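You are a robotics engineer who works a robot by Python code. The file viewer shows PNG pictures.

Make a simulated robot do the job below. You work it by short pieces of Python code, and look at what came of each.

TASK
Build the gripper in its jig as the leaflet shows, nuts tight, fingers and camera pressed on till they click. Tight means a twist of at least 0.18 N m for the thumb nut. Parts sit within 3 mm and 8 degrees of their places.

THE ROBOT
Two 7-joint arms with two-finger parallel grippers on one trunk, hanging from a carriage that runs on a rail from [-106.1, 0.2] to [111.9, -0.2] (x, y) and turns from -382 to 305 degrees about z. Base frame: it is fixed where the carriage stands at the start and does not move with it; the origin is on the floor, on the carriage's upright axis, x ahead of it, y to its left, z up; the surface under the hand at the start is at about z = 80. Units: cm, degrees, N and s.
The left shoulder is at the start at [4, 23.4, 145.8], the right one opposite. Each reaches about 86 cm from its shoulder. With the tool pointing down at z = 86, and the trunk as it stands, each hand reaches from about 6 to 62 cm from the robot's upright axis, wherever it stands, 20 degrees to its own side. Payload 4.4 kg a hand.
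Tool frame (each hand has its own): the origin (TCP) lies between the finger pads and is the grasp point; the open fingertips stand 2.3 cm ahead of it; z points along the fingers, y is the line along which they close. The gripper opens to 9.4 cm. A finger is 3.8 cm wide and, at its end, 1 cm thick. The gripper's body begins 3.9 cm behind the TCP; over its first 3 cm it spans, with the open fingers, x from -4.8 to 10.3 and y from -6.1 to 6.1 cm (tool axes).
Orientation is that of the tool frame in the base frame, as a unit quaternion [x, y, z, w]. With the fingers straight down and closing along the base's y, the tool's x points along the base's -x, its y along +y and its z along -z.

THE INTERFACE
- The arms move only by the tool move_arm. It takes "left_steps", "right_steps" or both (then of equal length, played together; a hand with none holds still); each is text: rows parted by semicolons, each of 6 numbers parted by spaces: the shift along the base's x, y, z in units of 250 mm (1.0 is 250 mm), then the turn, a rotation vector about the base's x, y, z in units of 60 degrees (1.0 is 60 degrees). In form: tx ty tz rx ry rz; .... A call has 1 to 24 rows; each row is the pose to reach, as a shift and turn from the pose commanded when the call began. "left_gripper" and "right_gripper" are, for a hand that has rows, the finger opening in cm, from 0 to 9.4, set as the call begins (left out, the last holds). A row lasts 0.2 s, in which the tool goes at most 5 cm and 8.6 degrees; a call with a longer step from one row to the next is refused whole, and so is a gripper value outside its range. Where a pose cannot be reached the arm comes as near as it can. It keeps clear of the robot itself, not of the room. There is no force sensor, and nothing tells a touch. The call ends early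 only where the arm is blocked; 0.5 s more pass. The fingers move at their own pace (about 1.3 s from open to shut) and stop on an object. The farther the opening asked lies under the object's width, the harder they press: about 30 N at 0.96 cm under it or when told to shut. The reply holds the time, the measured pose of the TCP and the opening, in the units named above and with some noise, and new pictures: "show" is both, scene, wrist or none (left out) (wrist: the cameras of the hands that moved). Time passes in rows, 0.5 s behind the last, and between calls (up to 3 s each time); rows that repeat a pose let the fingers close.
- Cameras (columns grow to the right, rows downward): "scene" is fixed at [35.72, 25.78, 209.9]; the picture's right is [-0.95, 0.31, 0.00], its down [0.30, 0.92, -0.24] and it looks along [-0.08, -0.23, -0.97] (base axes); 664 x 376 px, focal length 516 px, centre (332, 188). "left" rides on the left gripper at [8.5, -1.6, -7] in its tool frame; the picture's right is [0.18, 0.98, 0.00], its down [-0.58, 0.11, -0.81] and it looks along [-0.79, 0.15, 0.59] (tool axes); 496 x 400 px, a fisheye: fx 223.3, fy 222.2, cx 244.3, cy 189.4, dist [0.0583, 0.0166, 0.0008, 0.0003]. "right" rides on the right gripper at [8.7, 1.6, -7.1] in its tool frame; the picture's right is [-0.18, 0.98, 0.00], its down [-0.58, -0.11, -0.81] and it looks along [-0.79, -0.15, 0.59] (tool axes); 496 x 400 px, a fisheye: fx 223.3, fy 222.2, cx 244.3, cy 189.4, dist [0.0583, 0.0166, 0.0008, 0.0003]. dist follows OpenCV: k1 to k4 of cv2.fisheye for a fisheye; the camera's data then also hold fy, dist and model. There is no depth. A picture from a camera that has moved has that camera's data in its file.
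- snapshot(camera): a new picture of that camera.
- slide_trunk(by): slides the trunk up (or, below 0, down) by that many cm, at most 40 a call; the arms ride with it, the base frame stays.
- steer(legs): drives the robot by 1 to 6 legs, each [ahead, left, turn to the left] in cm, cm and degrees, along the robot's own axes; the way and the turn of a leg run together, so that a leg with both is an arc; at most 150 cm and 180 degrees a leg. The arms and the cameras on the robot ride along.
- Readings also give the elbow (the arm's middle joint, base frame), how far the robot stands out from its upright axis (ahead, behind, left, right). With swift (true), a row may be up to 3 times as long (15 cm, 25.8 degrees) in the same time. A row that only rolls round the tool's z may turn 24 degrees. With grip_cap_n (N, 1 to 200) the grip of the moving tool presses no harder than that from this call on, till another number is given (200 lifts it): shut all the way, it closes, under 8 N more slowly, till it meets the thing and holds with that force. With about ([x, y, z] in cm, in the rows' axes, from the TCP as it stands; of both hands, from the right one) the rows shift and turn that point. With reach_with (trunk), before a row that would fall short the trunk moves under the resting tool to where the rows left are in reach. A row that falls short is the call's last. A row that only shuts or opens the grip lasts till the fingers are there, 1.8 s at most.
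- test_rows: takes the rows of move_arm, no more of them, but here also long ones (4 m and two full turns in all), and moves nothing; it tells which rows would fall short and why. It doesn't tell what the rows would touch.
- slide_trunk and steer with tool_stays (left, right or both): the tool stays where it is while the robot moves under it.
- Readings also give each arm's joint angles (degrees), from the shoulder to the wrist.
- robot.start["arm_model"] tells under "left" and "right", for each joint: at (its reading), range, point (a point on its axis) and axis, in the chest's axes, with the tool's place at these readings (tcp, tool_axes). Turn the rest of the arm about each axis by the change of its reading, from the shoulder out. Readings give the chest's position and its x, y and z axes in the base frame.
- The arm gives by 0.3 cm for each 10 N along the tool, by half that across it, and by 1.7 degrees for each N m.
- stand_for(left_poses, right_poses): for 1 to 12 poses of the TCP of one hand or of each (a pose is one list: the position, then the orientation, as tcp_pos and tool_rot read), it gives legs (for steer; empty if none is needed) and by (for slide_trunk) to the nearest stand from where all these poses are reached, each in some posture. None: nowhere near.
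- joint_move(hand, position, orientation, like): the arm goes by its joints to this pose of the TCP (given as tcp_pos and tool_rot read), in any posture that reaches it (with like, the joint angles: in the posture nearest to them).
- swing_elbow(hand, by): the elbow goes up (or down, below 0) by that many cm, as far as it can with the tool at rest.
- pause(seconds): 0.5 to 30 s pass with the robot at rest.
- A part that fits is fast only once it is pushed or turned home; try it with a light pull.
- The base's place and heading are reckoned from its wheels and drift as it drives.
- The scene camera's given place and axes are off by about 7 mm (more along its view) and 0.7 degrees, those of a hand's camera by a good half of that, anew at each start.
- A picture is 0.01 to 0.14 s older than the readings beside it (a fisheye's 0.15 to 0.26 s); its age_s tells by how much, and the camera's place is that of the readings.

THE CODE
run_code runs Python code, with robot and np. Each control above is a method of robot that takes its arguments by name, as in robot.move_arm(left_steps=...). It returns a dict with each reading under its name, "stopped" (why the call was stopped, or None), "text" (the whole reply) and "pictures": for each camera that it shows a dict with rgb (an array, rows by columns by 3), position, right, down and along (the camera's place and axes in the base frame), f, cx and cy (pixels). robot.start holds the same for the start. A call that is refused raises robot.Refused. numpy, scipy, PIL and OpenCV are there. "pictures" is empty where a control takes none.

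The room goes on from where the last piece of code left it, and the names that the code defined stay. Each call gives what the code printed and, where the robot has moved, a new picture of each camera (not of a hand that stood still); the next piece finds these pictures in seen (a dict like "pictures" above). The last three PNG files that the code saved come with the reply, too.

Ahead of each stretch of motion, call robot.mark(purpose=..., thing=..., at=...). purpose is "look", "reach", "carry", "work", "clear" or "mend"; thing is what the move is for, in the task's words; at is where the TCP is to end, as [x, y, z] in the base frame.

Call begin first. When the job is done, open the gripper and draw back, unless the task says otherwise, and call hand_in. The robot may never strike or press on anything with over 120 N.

Request:
begin()

```text
The code runs in /workdir/runs/start0.
time: 0.0
left_tcp_pos: [44.66, -4.54, 107.72]
left_tool_rot: [0.0, 1.0, 0.0, 0.001]
left_finger_gap: 9.39
left_joint angles: [38.9, 4.1, -60.0, 90.2, 36.4, -105.6, 63.7]
left_elbow: [28.91, 23.44, 117.44]
right_tcp_pos: [34.03, -35.61, 104.8]
right_tool_rot: [-0.001, 1.0, 0.0, 0.0]
right_finger_gap: 9.4
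right_joint angles: [-6.9, 37.0, -5.1, 119.5, 37.0, -103.9, 21.7]
right_elbow: [3.32, -45.8, 115.56]
trunk travel left (down, up): [-67.5, 9.5]
robot x, y, heading: [-0.05, -0.09, -0.1]
stands out: [49.8, 9.4, 30.8, 53.7]
chest position: [-0.01, -0.05, 145.91]
chest axes: [[1.0, 0.0, 0.0], [0.0, 1.0, 0.0], [0.0, 0.0, 1.0]]
at 0 s; pictures: scene, right, left
```

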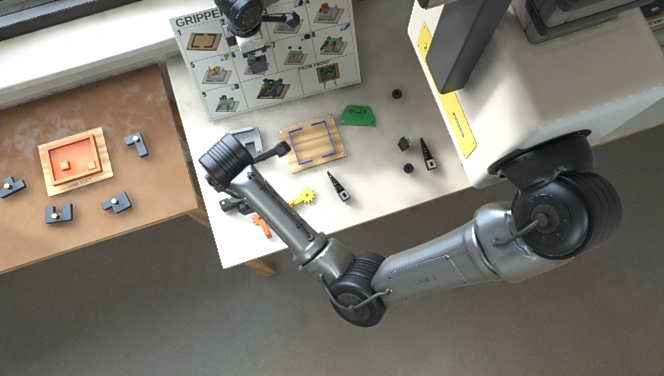

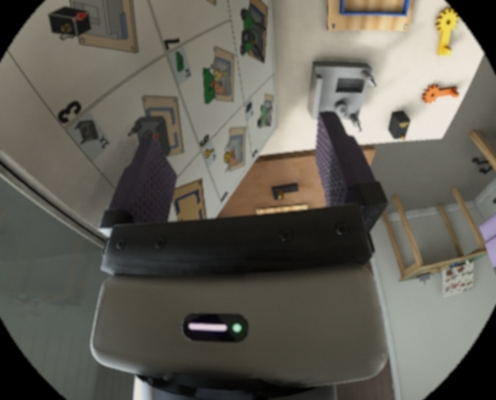

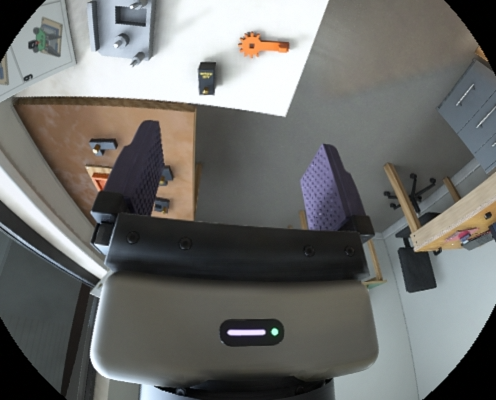

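```python
from PIL import Image
import cv2
s=robot.start
print(s.keys())
for k,v in s['pictures'].items():
    print(k,{a:b for a,b in v.items() if a!='rgb'})
print(s['arm_model'])
im=Image.fromarray(s['pictures']['scene']['rgb'])
im.crop((160,0,400,130)).resize((1440,780),Image.LANCZOS).save('a.png')
im.crop((200,70,460,260)).resize((1300,950),Image.LANCZOS).save('b.png')
Image.fromarray(s['pictures']['right']['rgb']).resize((1488,1200),Image.LANCZOS).save('c.png')
```

```text
dict_keys(['stopped', 'text', 'time', 'left_tcp_pos', 'left_tool_rot', 'left_finger_gap', 'left_joint angles', 'left_elbow', 'right_tcp_pos', 'right_tool_rot', 'right_finger_gap', 'right_joint angles', 'right_elbow', 'trunk travel left (down, up)', 'robot x, y, heading', 'stands out', 'chest position', 'chest axes', 'pictures', 'arm_model'])
scene {'position': array([ 35.72,  25.78, 209.9 ]), 'right': array([-0.9497,  0.3131,  0.    ]), 'down': array([ 0.3038,  0.9215, -0.2421]), 'along': array([-0.0758, -0.2299, -0.9703]), 'f': 516.5, 'cx': 332.0, 'cy': 188.0, 'age_s': 0.083}
right {'position': array([ 25.39, -34.01, 111.9 ]), 'right': array([ 1.845e-01,  9.829e-01, -1.000e-04]), 'down': array([ 0.581 , -0.1088,  0.8066]), 'along': array([ 0.7927, -0.1489, -0.5911]), 'f': 223.3, 'cx': 244.3, 'cy': 189.4, 'fy': 222.2, 'dist': array([0.0583, 0.0166, 0.0008, 0.0003]), 'model': 'fisheye', 'age_s': 0.212}
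left {'position': array([ 36.2 ,  -6.11, 114.57]), 'right': array([-1.845e-01,  9.829e-01,  8.000e-04]), 'down': array([0.5817, 0.1085, 0.8061]), 'along': array([ 0.7922,  0.1492, -0.5917]), 'f': 223.3, 'cx': 244.3, 'cy': 189.4, 'fy': 222.2, 'dist': array([0.0583, 0.0166, 0.0008, 0.0003]), 'model': 'fisheye', 'age_s': 0.218}
{'left': {'at': [38.92, 4.08, -59.96, 90.16, 36.4, -105.6, 63.73], 'range': [[-66.0, 170.0], [-23.0, 147.0], [-147.0, 147.0], [2.0, 144.0], [-164.0, 164.0], [-115.0, 115.0], [-172.0, 172.0]], 'point': [[4.0, 16.14, 0.0], [4.0, 23.43, 0.0], [11.04, 24.23, -8.72], [28.81, 23.4, -28.23], [35.21, 14.62, -27.85], [44.65, -4.5, -21.9], [44.65, -4.5, -27.4]], 'axis': [[0.0, -1.0, 0.0], [0.778, 0.0, 0.6282], [-0.6267, -0.0711, 0.776], [-0.6511, -0.4993, -0.5715], [-0.4264, 0.8637, -0.2688], [-0.8967, -0.4427, 0.0], [0.0, -0.0001, 1.0]], 'slides': [False, False, False, False, False, False, False], 'tcp': [44.65, -4.5, -38.1], 'tool_axes': [[-1.0, -0.0002, 0.0], [-0.0002, 1.0, 0.0001], [0.0, 0.0001, -1.0]]}, 'right': {'at': [-6.9, 37.03, -5.14, 119.49, 37.04, -103.86, 21.7], 'range': [[-66.0, 170.0], [-23.0, 147.0], [-147.0, 147.0], [2.0, 144.0], [-164.0, 164.0], [-115.0, 115.0], [-172.0, 172.0]], 'point': [[4.0, -16.14, 0.0], [4.0, -23.44, 0.0], [2.92, -30.2, -8.9], [3.48, -45.76, -30.22], [14.13, -43.56, -30.15], [34.1, -35.61, -24.85], [34.09, -35.61, -30.35]], 'axis': [[0.0, -1.0, 0.0], [-0.9928, 0.0, 0.1202], [-0.0959, -0.6022, -0.7926], [0.1611, -0.7951, 0.5847], [0.9022, 0.3588, 0.2393], [0.3696, -0.9292, -0.0002], [-0.0003, 0.0001, -1.0]], 'slides': [False, False, False, False, False, False, False], 'tcp': [34.09, -35.61, -41.05], 'tool_axes': [[-1.0, 0.0003, 0.0003], [0.0003, 1.0, 0.0001], [-0.0003, 0.0001, -1.0]]}}
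at 0 s; pictures: a.png, b.png, c.png
```

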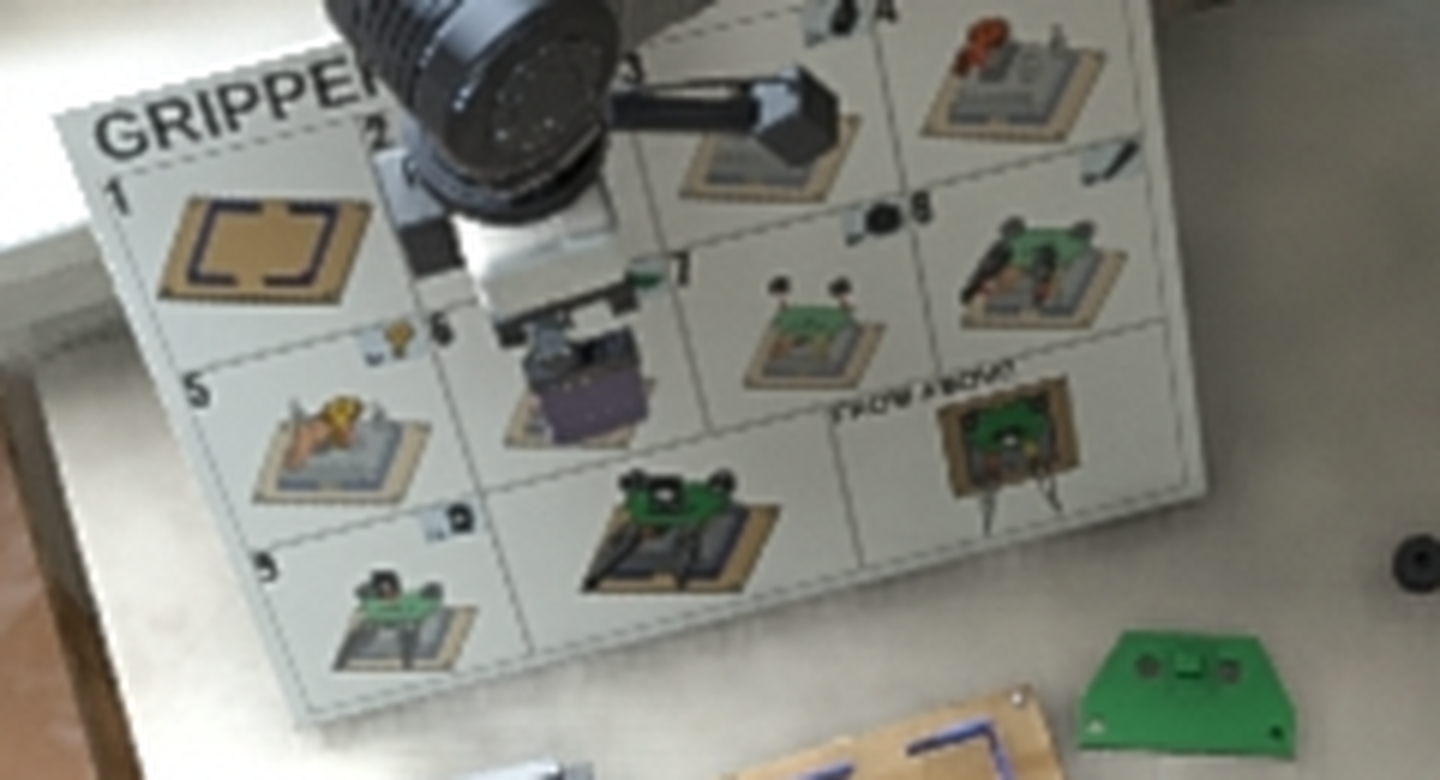

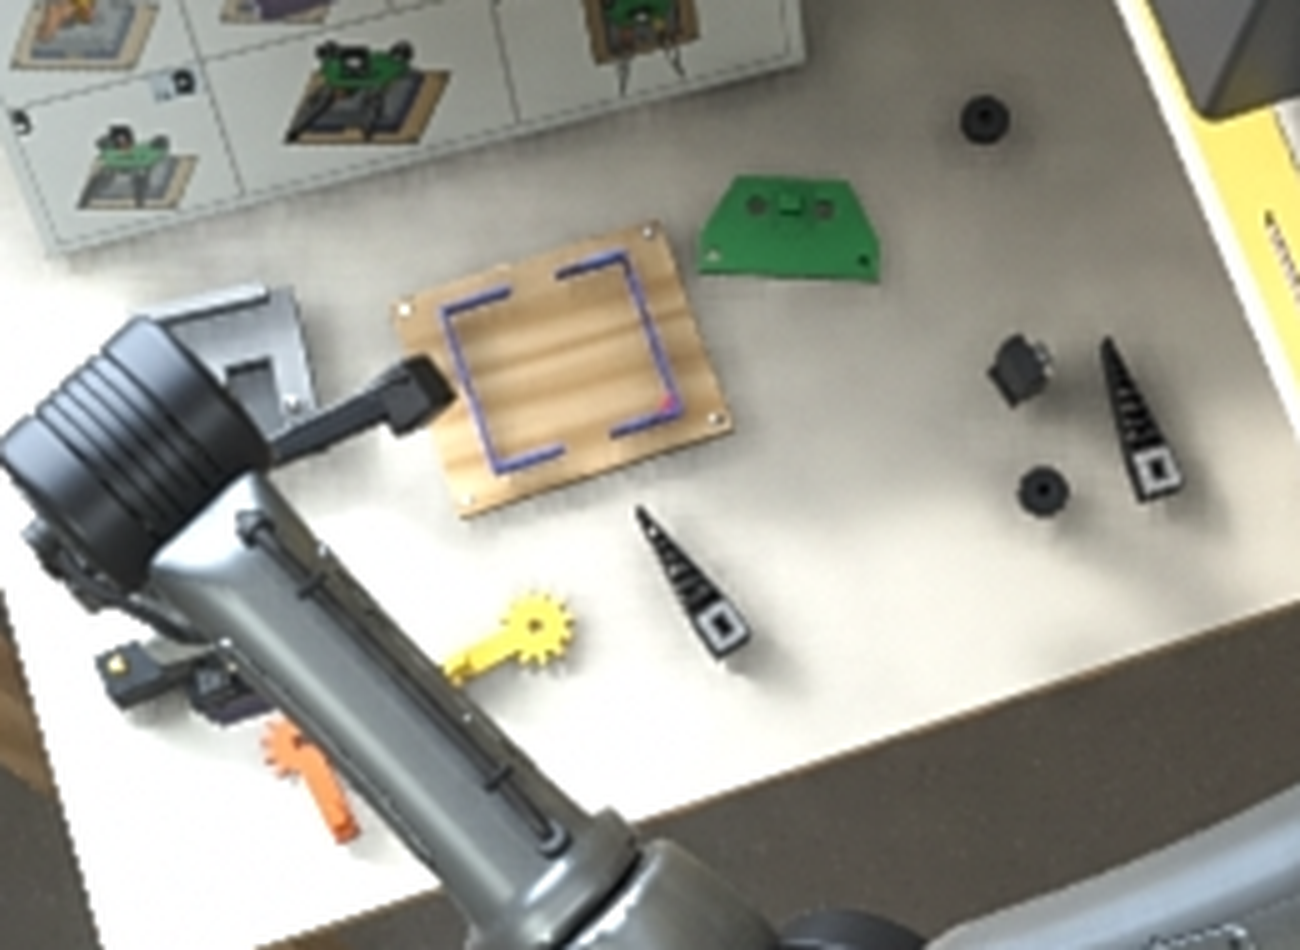

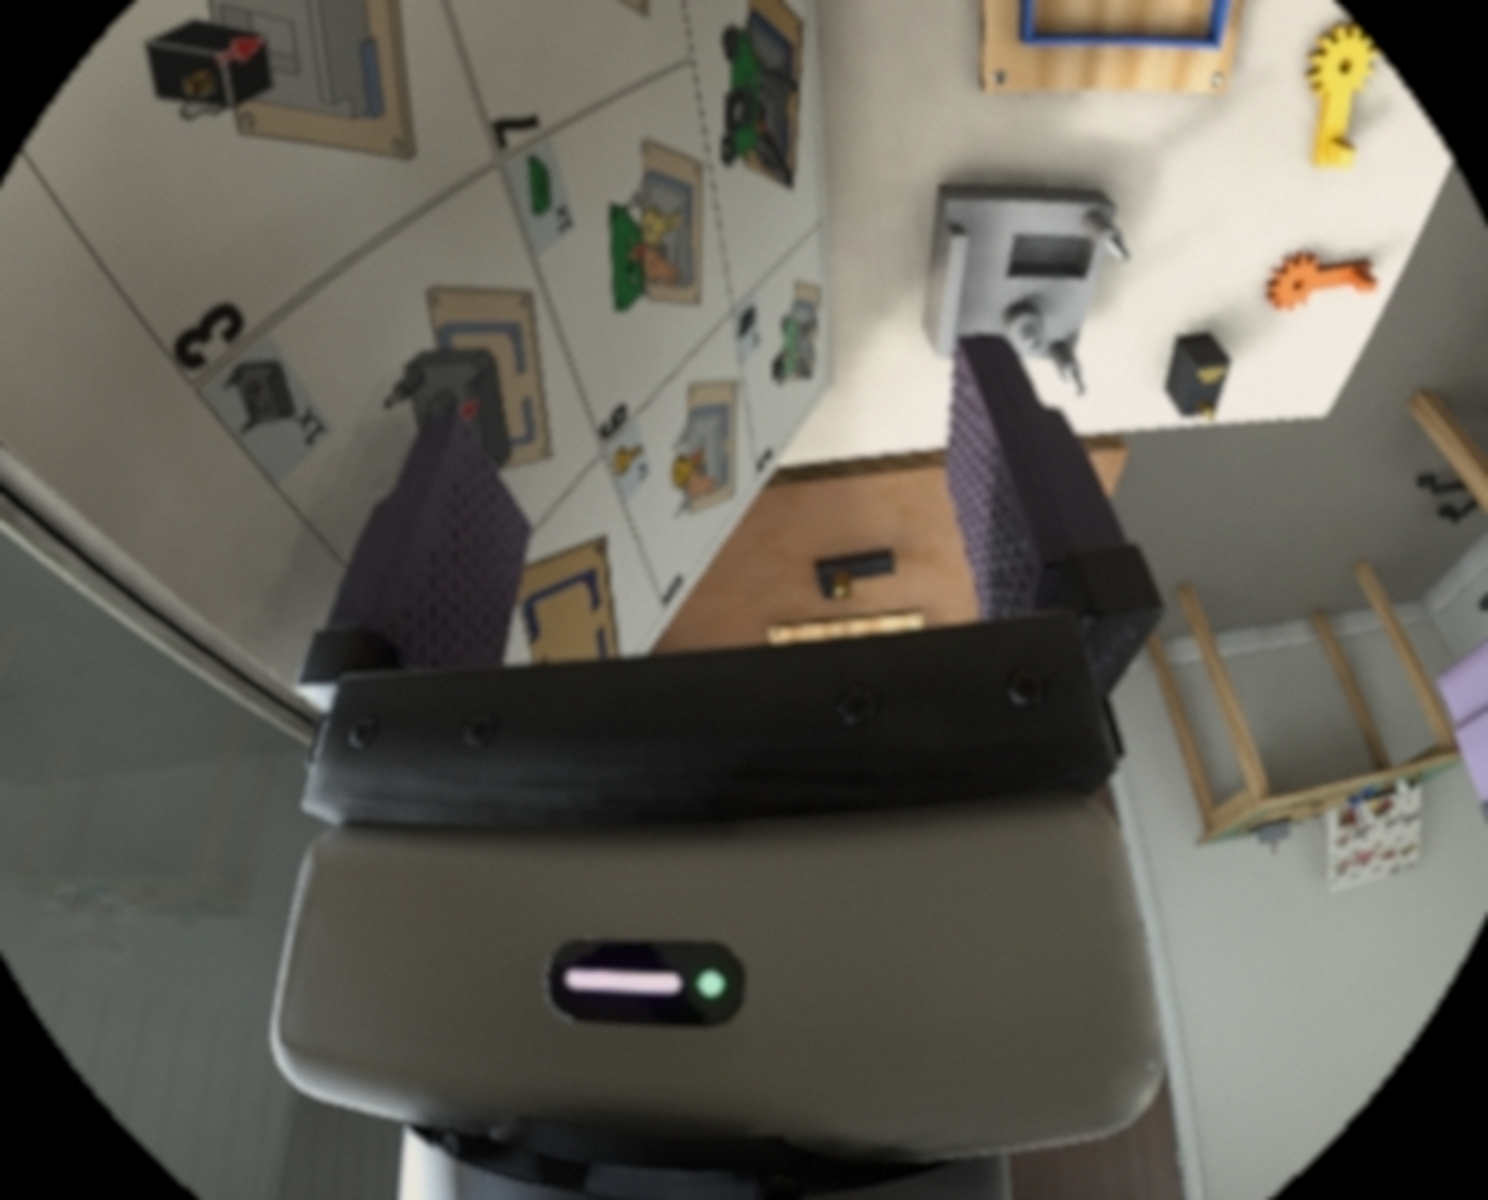

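```python
import numpy as np, cv2, pickle
from scipy.spatial.transform import Rotation as Rot
np.set_printoptions(precision=3,suppress=True,linewidth=160)
def camR(c): return np.stack([c['right'],c['down'],c['along']],1)
def proj(c,P):
    P=np.asarray(P,float); sh=P.shape[:-1]; P=P.reshape(-1,3)
    X=(P-c['position'])@camR(c)
    if c.get('model')=='fisheye':
        r=np.hypot(X[:,0],X[:,1]); th=np.arctan2(r,X[:,2]); k=c['dist']
        td=th*(1+k[0]*th**2+k[1]*th**4+k[2]*th**6+k[3]*th**8)
        s=td/np.maximum(r,1e-9)
        uv=np.stack([c['f']*X[:,0]*s+c['cx'],c['fy']*X[:,1]*s+c['cy']],1)
    else:
        uv=np.stack([c['f']*X[:,0]/X[:,2]+c['cx'],c['f']*X[:,1]/X[:,2]+c['cy']],1)
    return uv.reshape(sh+(2,))
def ray(c,uv):
    uv=np.asarray(uv,float); sh=uv.shape[:-1]; uv=uv.reshape(-1,2)
    if c.get('model')=='fisheye':
        x=(uv[:,0]-c['cx'])/c['f']; y=(uv[:,1]-c['cy'])/c['fy']; td=np.hypot(x,y); th=td.copy(); k=c['dist']
        for _ in range(20):
            f=th*(1+k[0]*th**2+k[1]*th**4+k[2]*th**6+k[3]*th**8)-td
            df=1+3*k[0]*th**2+5*k[1]*th**4+7*k[2]*th**6+9*k[3]*th**8
            th=th-f/df
        s=np.sin(th)/np.maximum(td,1e-9)
        d=np.stack([x*s,y*s,np.cos(th)],1)
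    else:
        d=np.stack([(uv[:,0]-c['cx'])/c['f'],(uv[:,1]-c['cy'])/c['f'],np.ones(len(uv))],1); d/=np.linalg.norm(d,axis=1,keepdims=True)
    return (d@camR(c).T).reshape(sh+(3,))
def onz(c,uv,z):
    d=ray(c,uv); t=(z-c['position'][2])/d[...,2]
    return c['position']+d*t[...,None]
def tri(obs):
    A=np.zeros((3,3)); b=np.zeros(3)
    for c,uv in obs:
        d=ray(c,uv); M=np.eye(3)-np.outer(d,d); A+=M; b+=M@c['position']
    P=np.linalg.solve(A,b)
    return P,[np.round(proj(c,P)-np.array(uv),1) for c,uv in obs]
def warp(c,O,U,V,w,h,img=None):
    j,i=np.meshgrid(np.arange(w),np.arange(h))
    P=np.array(O)+j[...,None]*np.array(U)+i[...,None]*np.array(V)
    uv=proj(c,P).astype(np.float32)
    return cv2.remap(c['rgb'] if img is None else img,uv[...,0],uv[...,1],cv2.INTER_CUBIC)
def ortho(c,x0,x1,y0,y1,z,s=20,grid=5):
    # picture right = -x, down = +y (as the scene camera)
    w=int((x1-x0)*s); h=int((y1-y0)*s)
    im=np.ascontiguousarray(warp(c,[x1,y0,z],[-1/s,0,0],[0,1/s,0],w,h))
    if grid:
        for x in np.arange(np.ceil(x0/grid)*grid,x1,grid):
            u=int(round((x1-x)*s)); cv2.line(im,(u,0),(u,10),(255,0,0),1); cv2.putText(im,'%g'%x,(u+2,22),0,0.45,(255,0,0),1)
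            for y in np.arange(np.ceil(y0/grid)*grid,y1,grid):
                v=int(round((y-y0)*s)); cv2.drawMarker(im,(u,v),(255,0,0),cv2.MARKER_CROSS,5,1)
        for y in np.arange(np.ceil(y0/grid)*grid,y1,grid):
            v=int(round((y-y0)*s)); cv2.line(im,(0,v),(10,v),(255,0,0),1); cv2.putText(im,'%g'%y,(12,v+4),0,0.45,(255,0,0),1)
    return im
def save(n,im): Image.fromarray(np.clip(im,0,255).astype(np.uint8)).save(n)
def snap(cam,n=4):
    L=[robot.snapshot(camera=cam) for _ in range(n)]
    ps=[l['pictures'][cam] for l in L]
    c=dict(ps[-1]); c['rgb']=np.mean([p['rgb'].astype(np.float32) for p in ps],0).round().astype(np.uint8)
    for k in ['position','right','down','along']: c[k]=np.mean([p[k] for p in ps],0)
    c['reads']=[{k:v for k,v in l.items() if k not in('pictures','text')} for l in L]
    return c
def crop(c,u0,v0,u1,v1,s=6,g=10,gamma=1.0):
    im=c['rgb'] if isinstance(c,dict) else c
    M=np.array([[1/s,0,u0],[0,1/s,v0]])
    o=cv2.warpAffine(im,M,(int((u1-u0)*s),int((v1-v0)*s)),flags=cv2.INTER_CUBIC|cv2.WARP_INVERSE_MAP)
    if gamma!=1: o=(255*(o/255.)**gamma).astype(np.uint8)
    o=np.ascontiguousarray(o)
    if g:
        for u in range(int(np.ceil(u0/g)*g),int(u1),g):
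            x=int((u-u0)*s); cv2.line(o,(x,0),(x,8),(255,0,0),1); cv2.putText(o,str(u),(x+1,19),0,0.38,(255,0,0),1)
        for v in range(int(np.ceil(v0/g)*g),int(v1),g):
            y=int((v-v0)*s); cv2.line(o,(0,y),(8,y),(255,0,0),1); cv2.putText(o,str(v),(9,y+4),0,0.38,(255,0,0),1)
    return o
r=robot.snapshot(camera='scene'); print(r.keys()); print(r['text'])
S0=snap('scene',8); L0=snap('left',6); R0=snap('right',6)
save('a.png',ortho(S0,0,62,-32,18,80,s=22))
save('b.png',ortho(L0,30,62,-32,18,80,s=22))
save('c.png',ortho(R0,30,62,-32,18,80,s=22))
```

```text
dict_keys(['stopped', 'text', 'taken', 'pictures'])
taken
at 0 s; pictures: a.png, b.png, c.png
```

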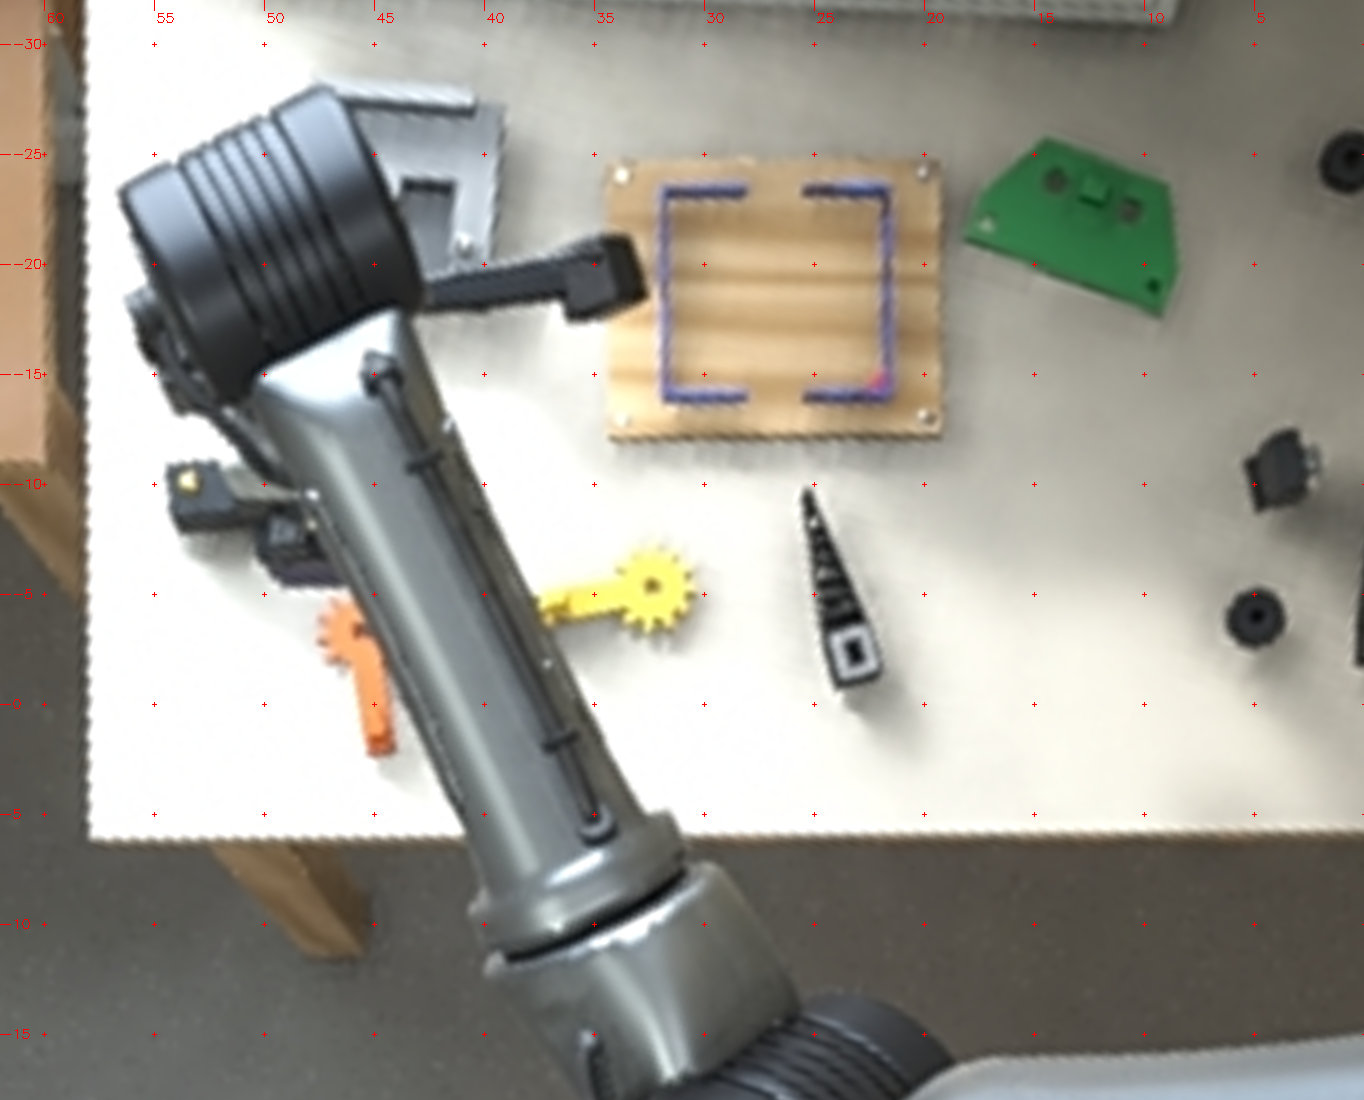

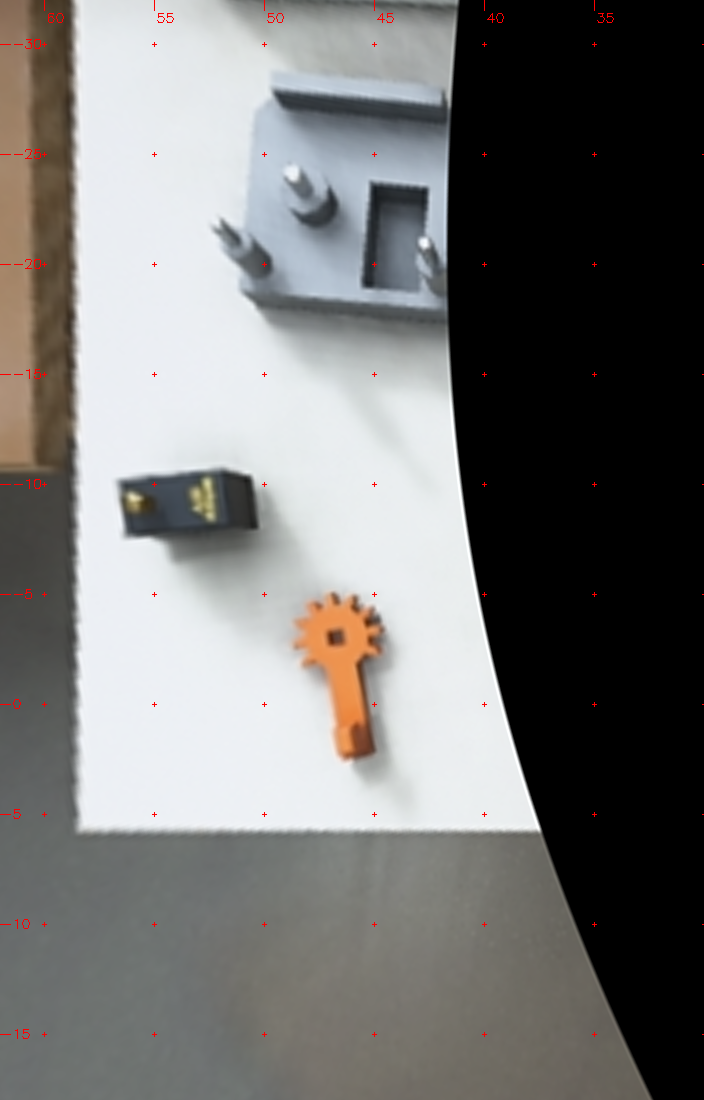

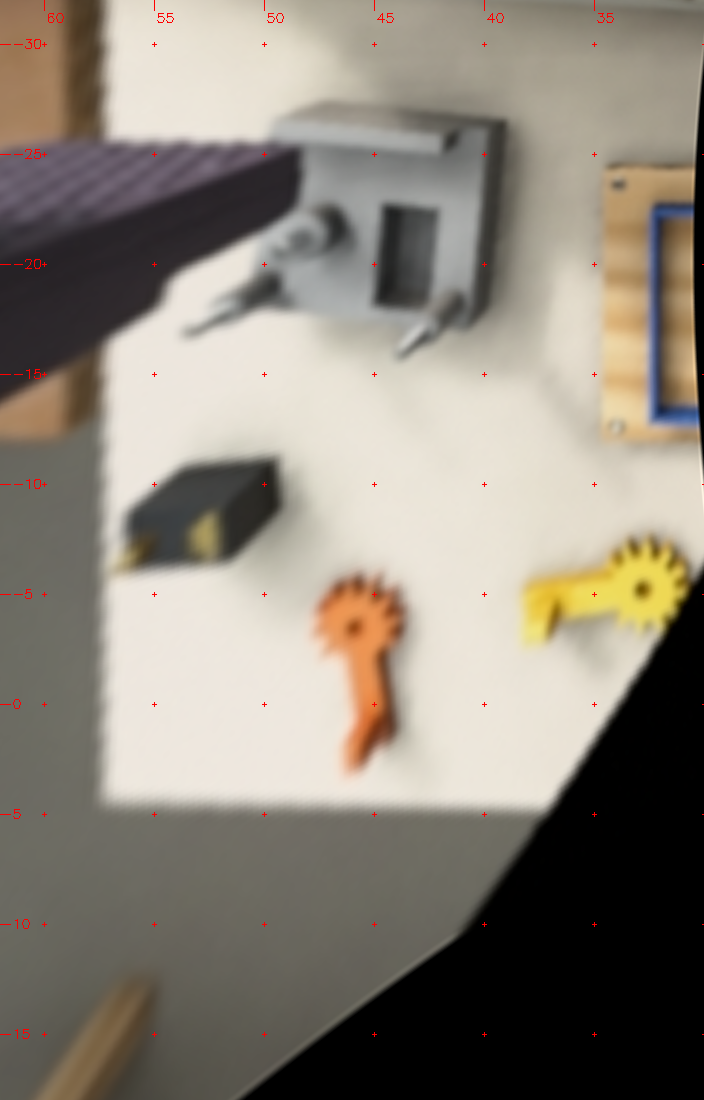

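```python
pts=[]
for a,b in [((273.2,44.6),(171.4,44)),((265,11.2),(69,112.4)),((233.3,54.3),(204,140.7)),((192.5,64.5),(224,196.5)),((204,94),(254.5,153))]:
    P,e=tri([(S0,a),(R0,b)]); print(P,e); pts.append(P)
print(onz(S0,np.array([(210.4,120.4),(361,81.8)]),80))
pts=np.array(pts)
A=np.c_[pts[:,0],pts[:,2],np.ones(len(pts))]; co=np.linalg.lstsq(A,pts[:,1],rcond=None)[0]; print(co)
```

```text
[ 29.123 -39.987  95.796] [array([0.2, 0.4]), array([-1.2,  0.8])]
[ 28.996 -45.176 102.207] [array([-0.4,  0.7]), array([-3.2, -0.7])]
[ 39.114 -40.824  95.145] [array([0.3, 0.6]), array([-1.4,  0.9])]
[ 49.314 -41.423  94.955] [array([0.3, 0.6]), array([-0.9,  0.6])]
[ 49.487 -37.031  87.235] [array([0.3, 0.4]), array([-0.6,  0.4])]
[[ 50.67  -32.93   80.   ]
 [  8.684 -30.92   80.   ]]
[-0.095 -0.669 26.447]
at 0 s; pictures: none, as the robot has not moved
```

```python
A0=np.array([50.67,-32.93,80.]); B0=np.array([8.684,-30.92,80.])
ex=(B0-A0)/np.linalg.norm(B0-A0); nb=np.cross([0,0,1],ex)  # horizontal, backwards
print(ex,nb)
t=np.radians(30); up=np.cos(t)*np.array([0,0,1.])+np.sin(t)*nb
s=32
O=A0+up*34-ex*1
save('a.png',warp(S0,O,ex/s,-up/s,44*s,35*s))
save('b.png',warp(R0,O,ex/s,-up/s,30*s,35*s))
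save('c.png',warp(L0,O,ex/s,-up/s,30*s,35*s))
```

```text
[-0.999  0.048  0.   ] [-0.048 -0.999  0.   ]
at 0 s; pictures: a.png, b.png, c.png
```

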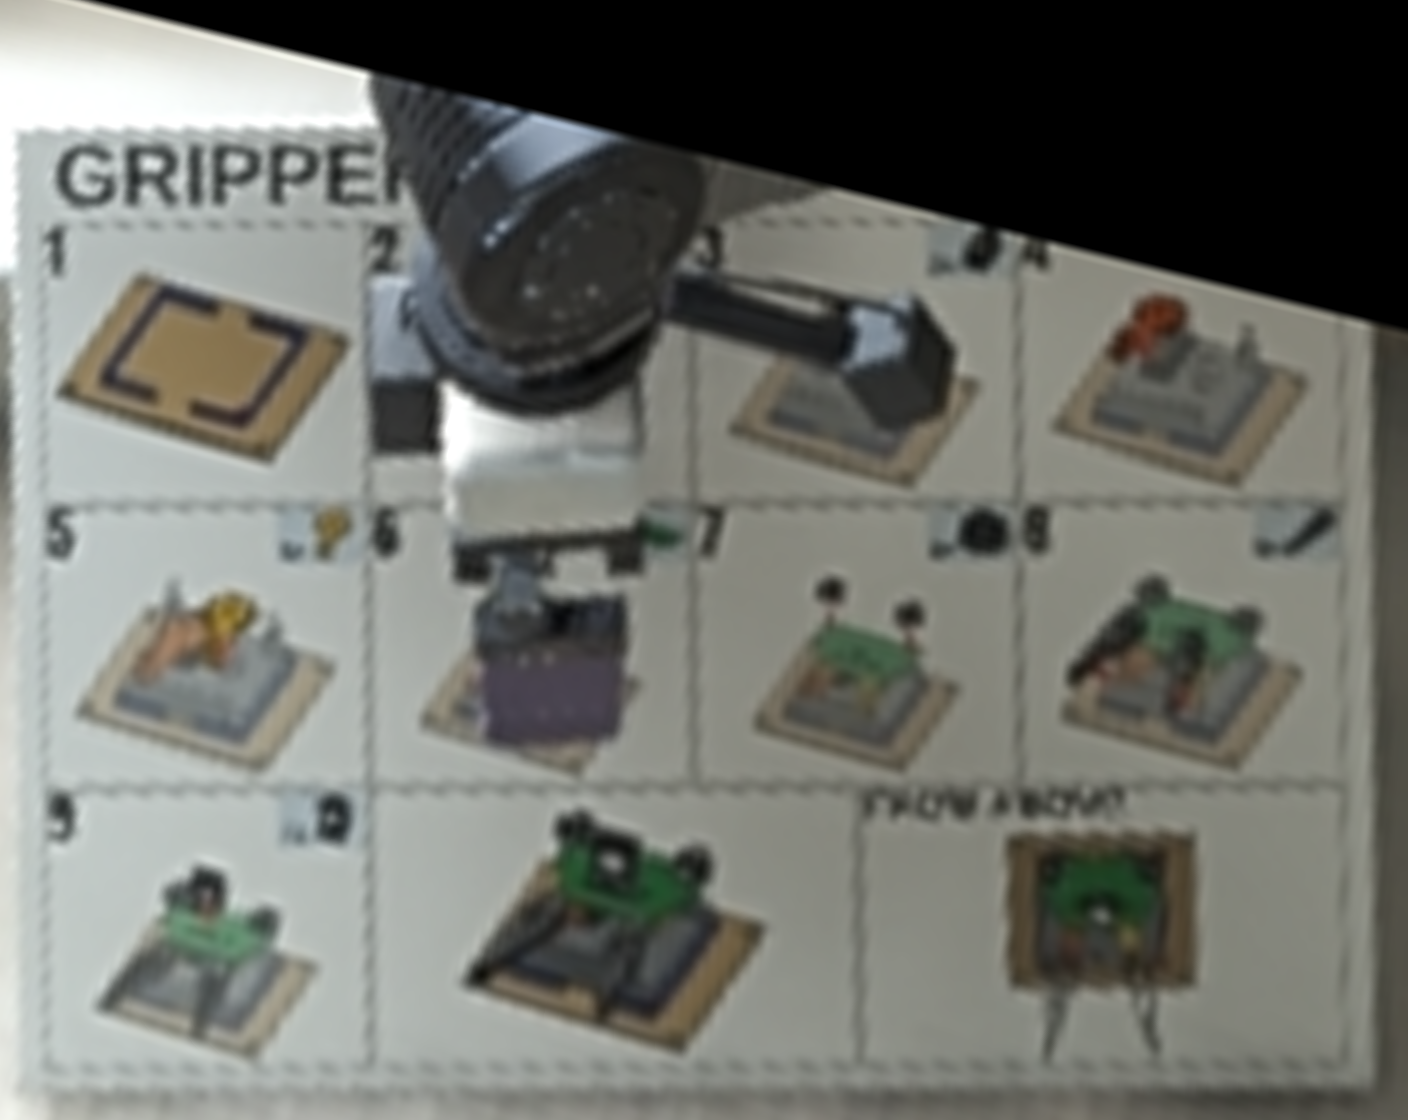

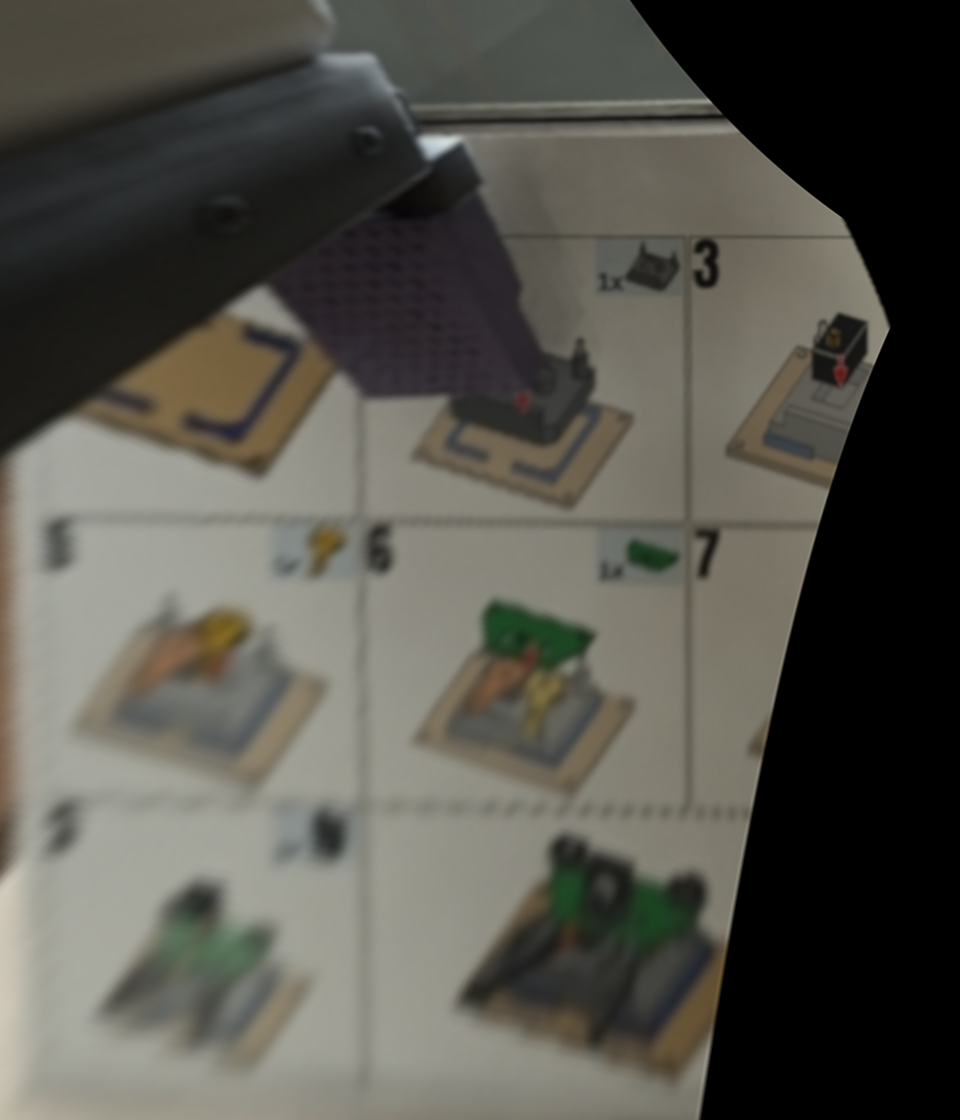

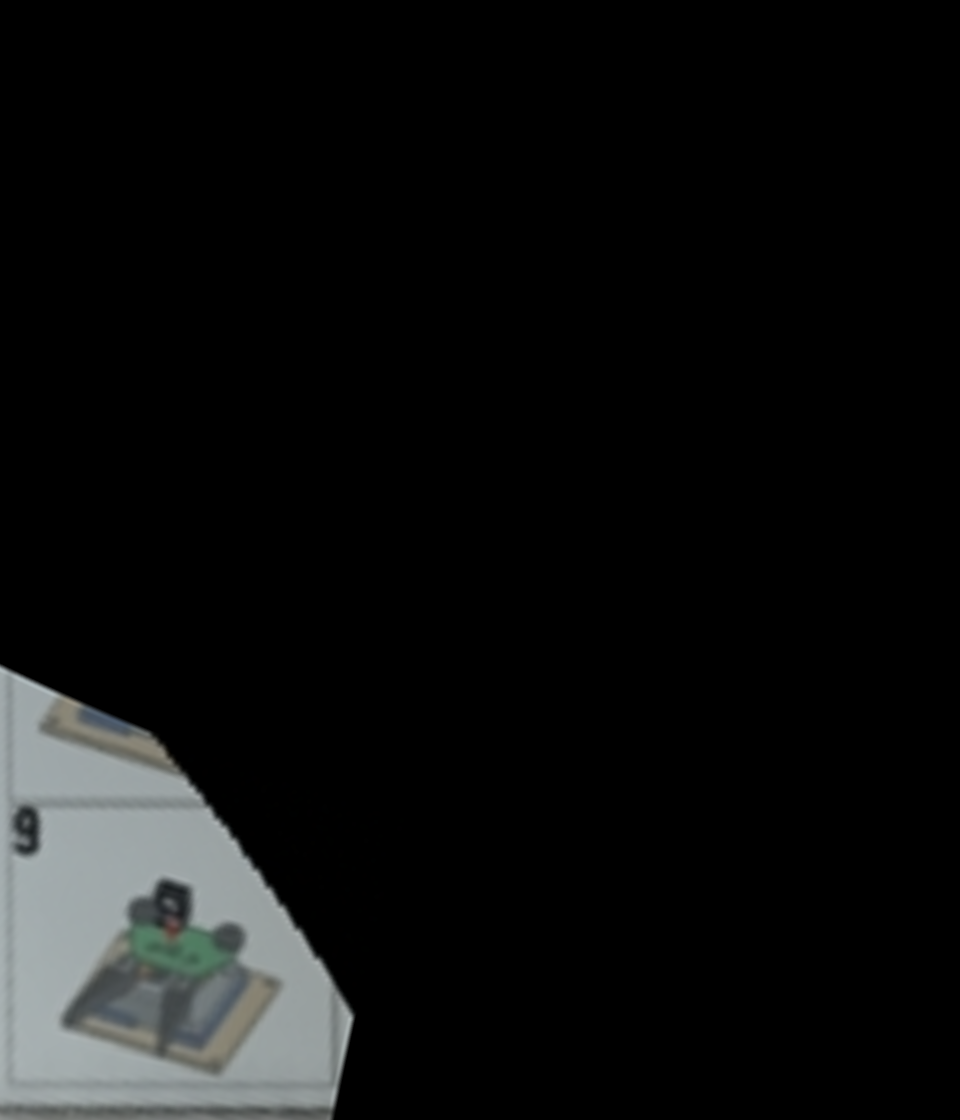

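```python
save('a.png',crop(L0,70,0,300,110,s=6))
save('b.png',crop(R0,290,0,480,150,s=7))
save('c.png',ortho(S0,-35,100,-70,20,80,s=10,grid=10))
```

```text
at 0 s; pictures: a.png, b.png, c.png
```

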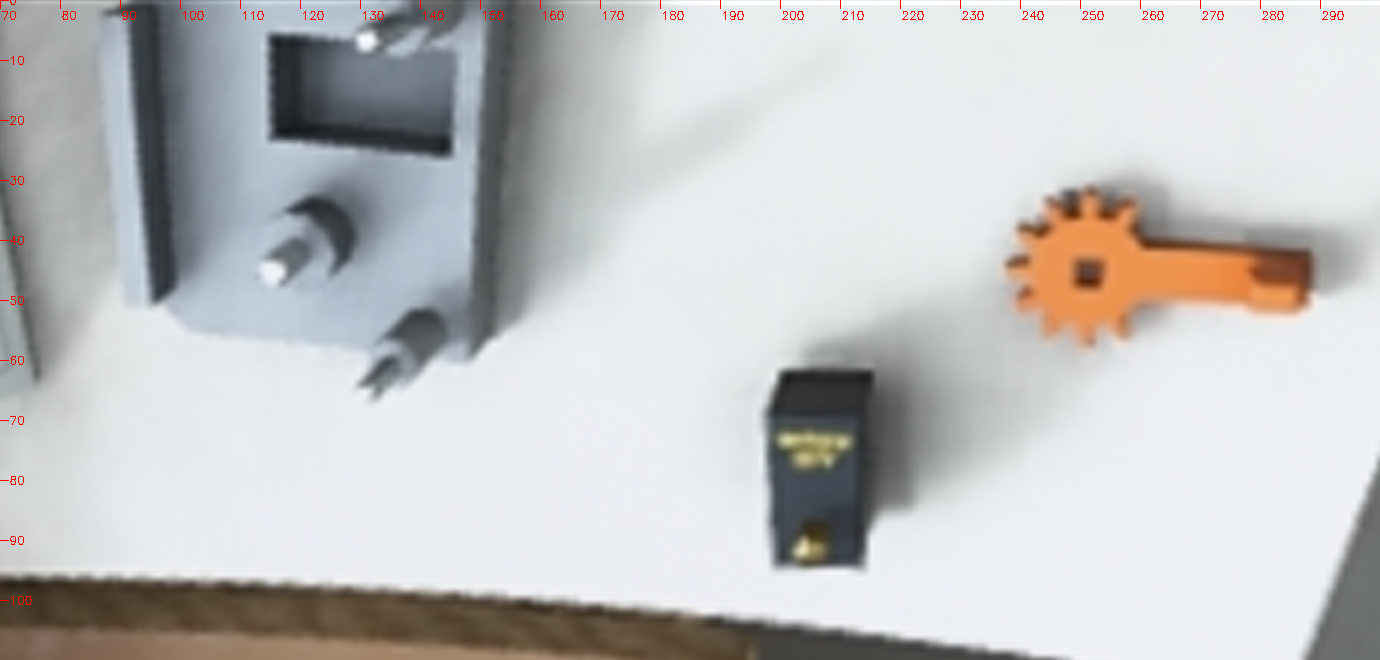

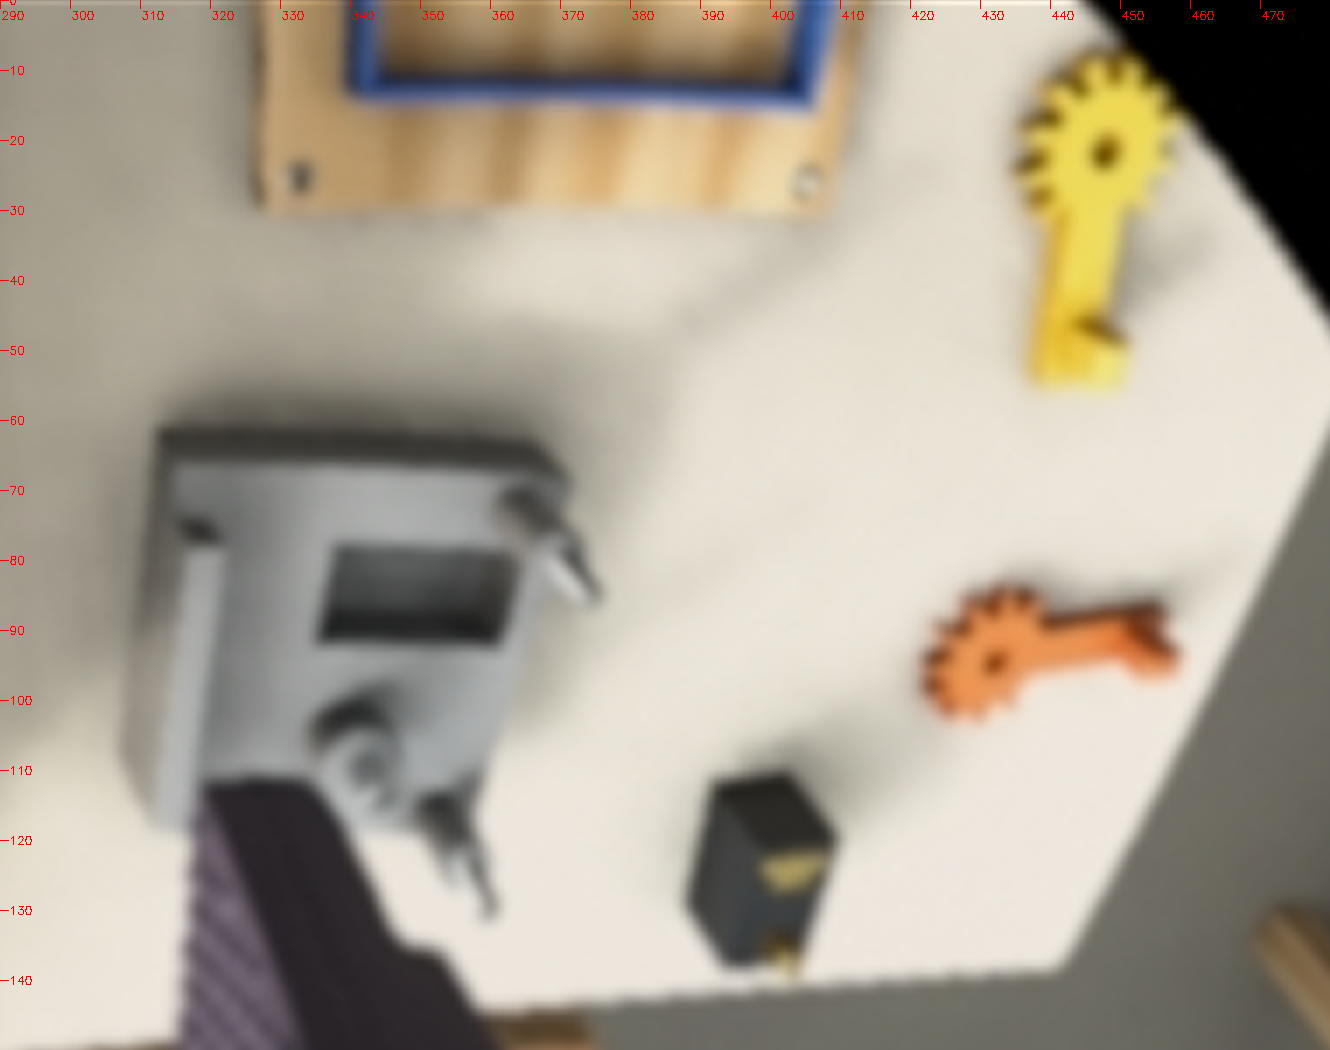

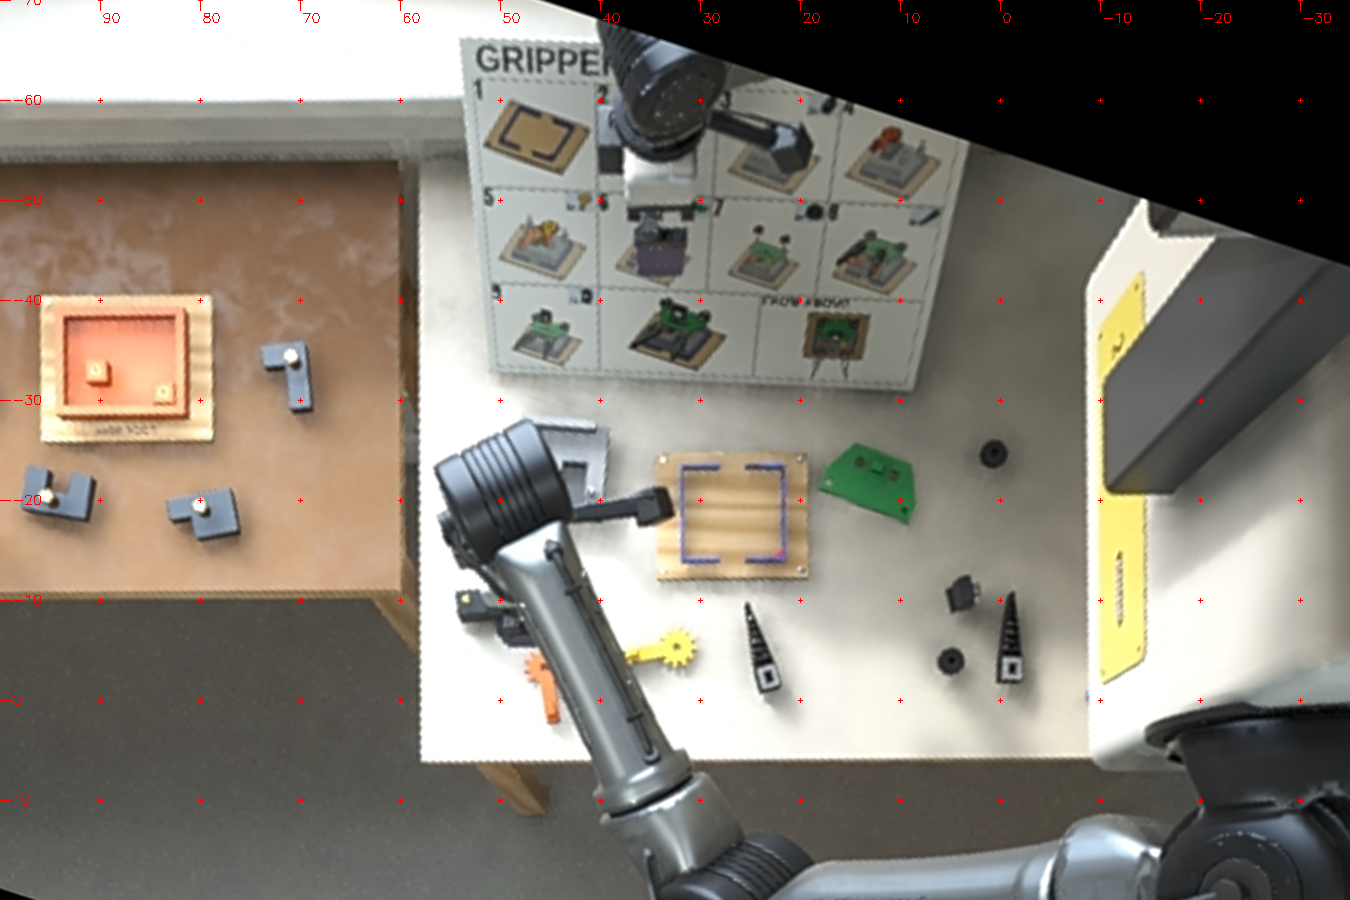

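```python
for n,a,b in [('pocket f-l',(115,5.5),(337.5,77.5)),('pocket f-r',(115,23),(335,92.5)),('pocket b-r',(145.3,26),(362,92.5)),('stud1 tip',(131,6.7),(374.5,85.5)),('stud2 tip',(130.8,65),(360,130.5)),
  ('pin tip',(115.3,45),(345.5,114.5)),('rib top r',(95,50.5),(317,118.5)),('rib top l',(91.8,2),(321.8,78)),('orange hole',(251.5,45.6),(432,94.5)),('peg',(283,49.7),(455.5,94.5)),('servo top',(214.8,69.3),(409.6,119.6)),('servo bot',(215.8,61.6),(402.5,110)),('shaft',(204.7,91.3),(403.3,138.7)),('table corner',(286.5,116),(441.5,138.7))]:
    print(n,*tri([(L0,a),(R0,b)]))

Q0=Rot.from_quat([0,1,0,0])
def ori(yaw,tilt=0,roll=0):
    # yaw about base z; tilt>0 swings the fingers toward tool -x (away from the camera side); roll about tool x
    return Rot.from_euler('z',yaw,degrees=True)*Q0*Rot.from_euler('y',-tilt,degrees=True)*Rot.from_euler('x',roll,degrees=True)
CMD={'left':[np.array([44.65,-4.52,107.75]),0.,0.,0.],'right':[np.array([34.05,-35.61,104.82]),0.,0.,0.]}
print(ori(-90,25).as_matrix())
from scipy.interpolate import PchipInterpolator
def plan(hand,wps,v=4.0,w=7.5,n=None,ease=True):
    # wps: list of (x,y,z,yaw[,tilt[,roll]]); smooth path through them
    c=CMD[hand]; K=[np.r_[c[0],c[1],c[2],c[3]]]
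    for p in wps: K.append(np.r_[np.array(p,float),np.zeros(6-len(p))])
    K=np.array(K); D=np.diff(K,axis=0)
    d=np.maximum(np.maximum(np.linalg.norm(D[:,:3],axis=1)/v,np.linalg.norm(D[:,3:],axis=1)/w),1e-3)
    T=np.r_[0,np.cumsum(d)]
    f=PchipInterpolator(T,K,axis=0) if len(K)>2 else (lambda t:K[0]+np.outer(np.asarray(t)/T[-1],D[0]))
    tt=np.linspace(0,T[-1],400); P=f(tt); DD=np.diff(P,axis=0)
    S=np.r_[0,np.cumsum(np.maximum(np.maximum(np.linalg.norm(DD[:,:3],axis=1)/v,np.linalg.norm(DD[:,3:],axis=1)/w),1e-9))]
    if n is None: n=max(1,int(np.ceil(S[-1]+(1 if (ease and S[-1]>2) else 0)-1e-6)))
    st=np.ones(n)
    if ease and n>=4 and n>=S[-1]+1-1e-6: st[0]=0.6; st[-1]=0.4
    u=np.cumsum(st)/st.sum()*S[-1]
    out=f(np.interp(u,S,tt)); out[-1]=K[-1]
    return out
def rows(hand,P):
    c=CMD[hand]; R0_=ori(*c[1:]); L=[]
    for p in P:
        rv=(ori(*p[3:])*R0_.inv()).as_rotvec(degrees=True)
        L.append(' '.join('%.5f'%x for x in np.r_[(p[:3]-c[0])/25,rv/60]))
    return '; '.join(L)
LOG=[]; LAST={}
def ypr(q):
    M=(Rot.from_quat(q)); z=M.apply([0,0,1]); x=M.apply([1,0,0])
    return np.degrees(np.arctan2(-x[1],-x[0]))
def report(r,hands):
    for h in hands:
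        c=CMD[h]; e=(Rot.from_quat(r[h+'_tool_rot'])*ori(*c[1:]).inv()).as_rotvec(degrees=True)
        print(h,'t',r['time'],'tcp',r[h+'_tcp_pos'],'err',np.round(np.array(r[h+'_tcp_pos'])-c[0],2),'rot err',np.round(e,2),'gap',r[h+'_finger_gap'],'j',r[h+'_joint angles'],'elbow',r[h+'_elbow'],'chest z',r['chest position'][2],'stopped',r['stopped'])
def run(left=None,right=None,lg=None,rg=None,quiet=False,**kw):
    global LAST
    n=len(left if left is not None else right)
    for i in range(0,n,24):
        a=dict(kw); hs=[]
        for h,P,g in (('left',left,lg),('right',right,rg)):
            if P is not None:
                a[h+'_steps']=rows(h,P[i:i+24]); hs.append(h)
                if g is not None and i==0: a[h+'_gripper']=g
        r=robot.move_arm(**a)
        for h,P in (('left',left),('right',right)):
            if P is not None:
                p=P[i:i+24][-1]; CMD[h]=[np.array(p[:3]),*p[3:]]
        LAST=r; LOG.append({k:v for k,v in r.items() if k!='pictures'})
        if r['stopped']: print(r['text']); break
    if not quiet: report(r,hs)
    return r
PL=plan('left',[(31,-25,100,-90,25)]); PR=plan('right',[(8,-36,104.8,0)],n=len(PL))
print(len(PL)); print(robot.test_rows(left_steps=rows('left',PL),right_steps=rows('right',PR))['text'])
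```

```text
pocket f-l [ 42.05  -22.896  80.741] [array([ 0.9, -2.5]), array([-0.7,  2.3])]
pocket f-r [ 44.604 -23.127  80.852] [array([ 0.8, -2.2]), array([-0.6,  2. ])]
pocket b-r [ 44.972 -18.465  80.831] [array([ 1. , -2.3]), array([-0.7,  2.1])]
stud1 tip [ 41.461 -18.734  84.823] [array([ 1.2, -2.9]), array([-0.9,  2.5])]
stud2 tip [ 49.559 -19.505  84.871] [array([ 0.8, -1.9]), array([-0.4,  1.7])]
pin tip [ 47.008 -22.028  83.72 ] [array([ 0.9, -2.2]), array([-0.5,  2. ])]
rib top r [ 48.362 -26.297  82.342] [array([ 0.8, -2.1]), array([-0.5,  2. ])]
rib top l [ 41.241 -25.723  82.015] [array([ 0.8, -2.3]), array([-0.6,  2.2])]
orange hole [46.668 -2.859 79.286] [array([ 1. , -1.7]), array([-0.7,  1.5])]
peg [45.916  1.742 80.424] [array([ 1.2, -1.8]), array([-0.8,  1.6])]
servo top [50.66  -7.778 81.482] [array([ 0.8, -1.5]), array([-0.5,  1.3])]
servo bot [50.5   -7.911 78.671] [array([ 0.8, -1.6]), array([-0.5,  1.4])]
shaft [53.864 -8.868 83.125] [array([ 0.6, -1.3]), array([-0.3,  1.2])]
table corner [59.275  6.648 78.3  ] [array([ 0.3, -0.5]), array([-0.1,  0.5])]
[[-0.     1.     0.   ]
 [ 0.906  0.    -0.423]
 [-0.423  0.    -0.906]]
14
every row is in reach
at 0 s; pictures: scene
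```

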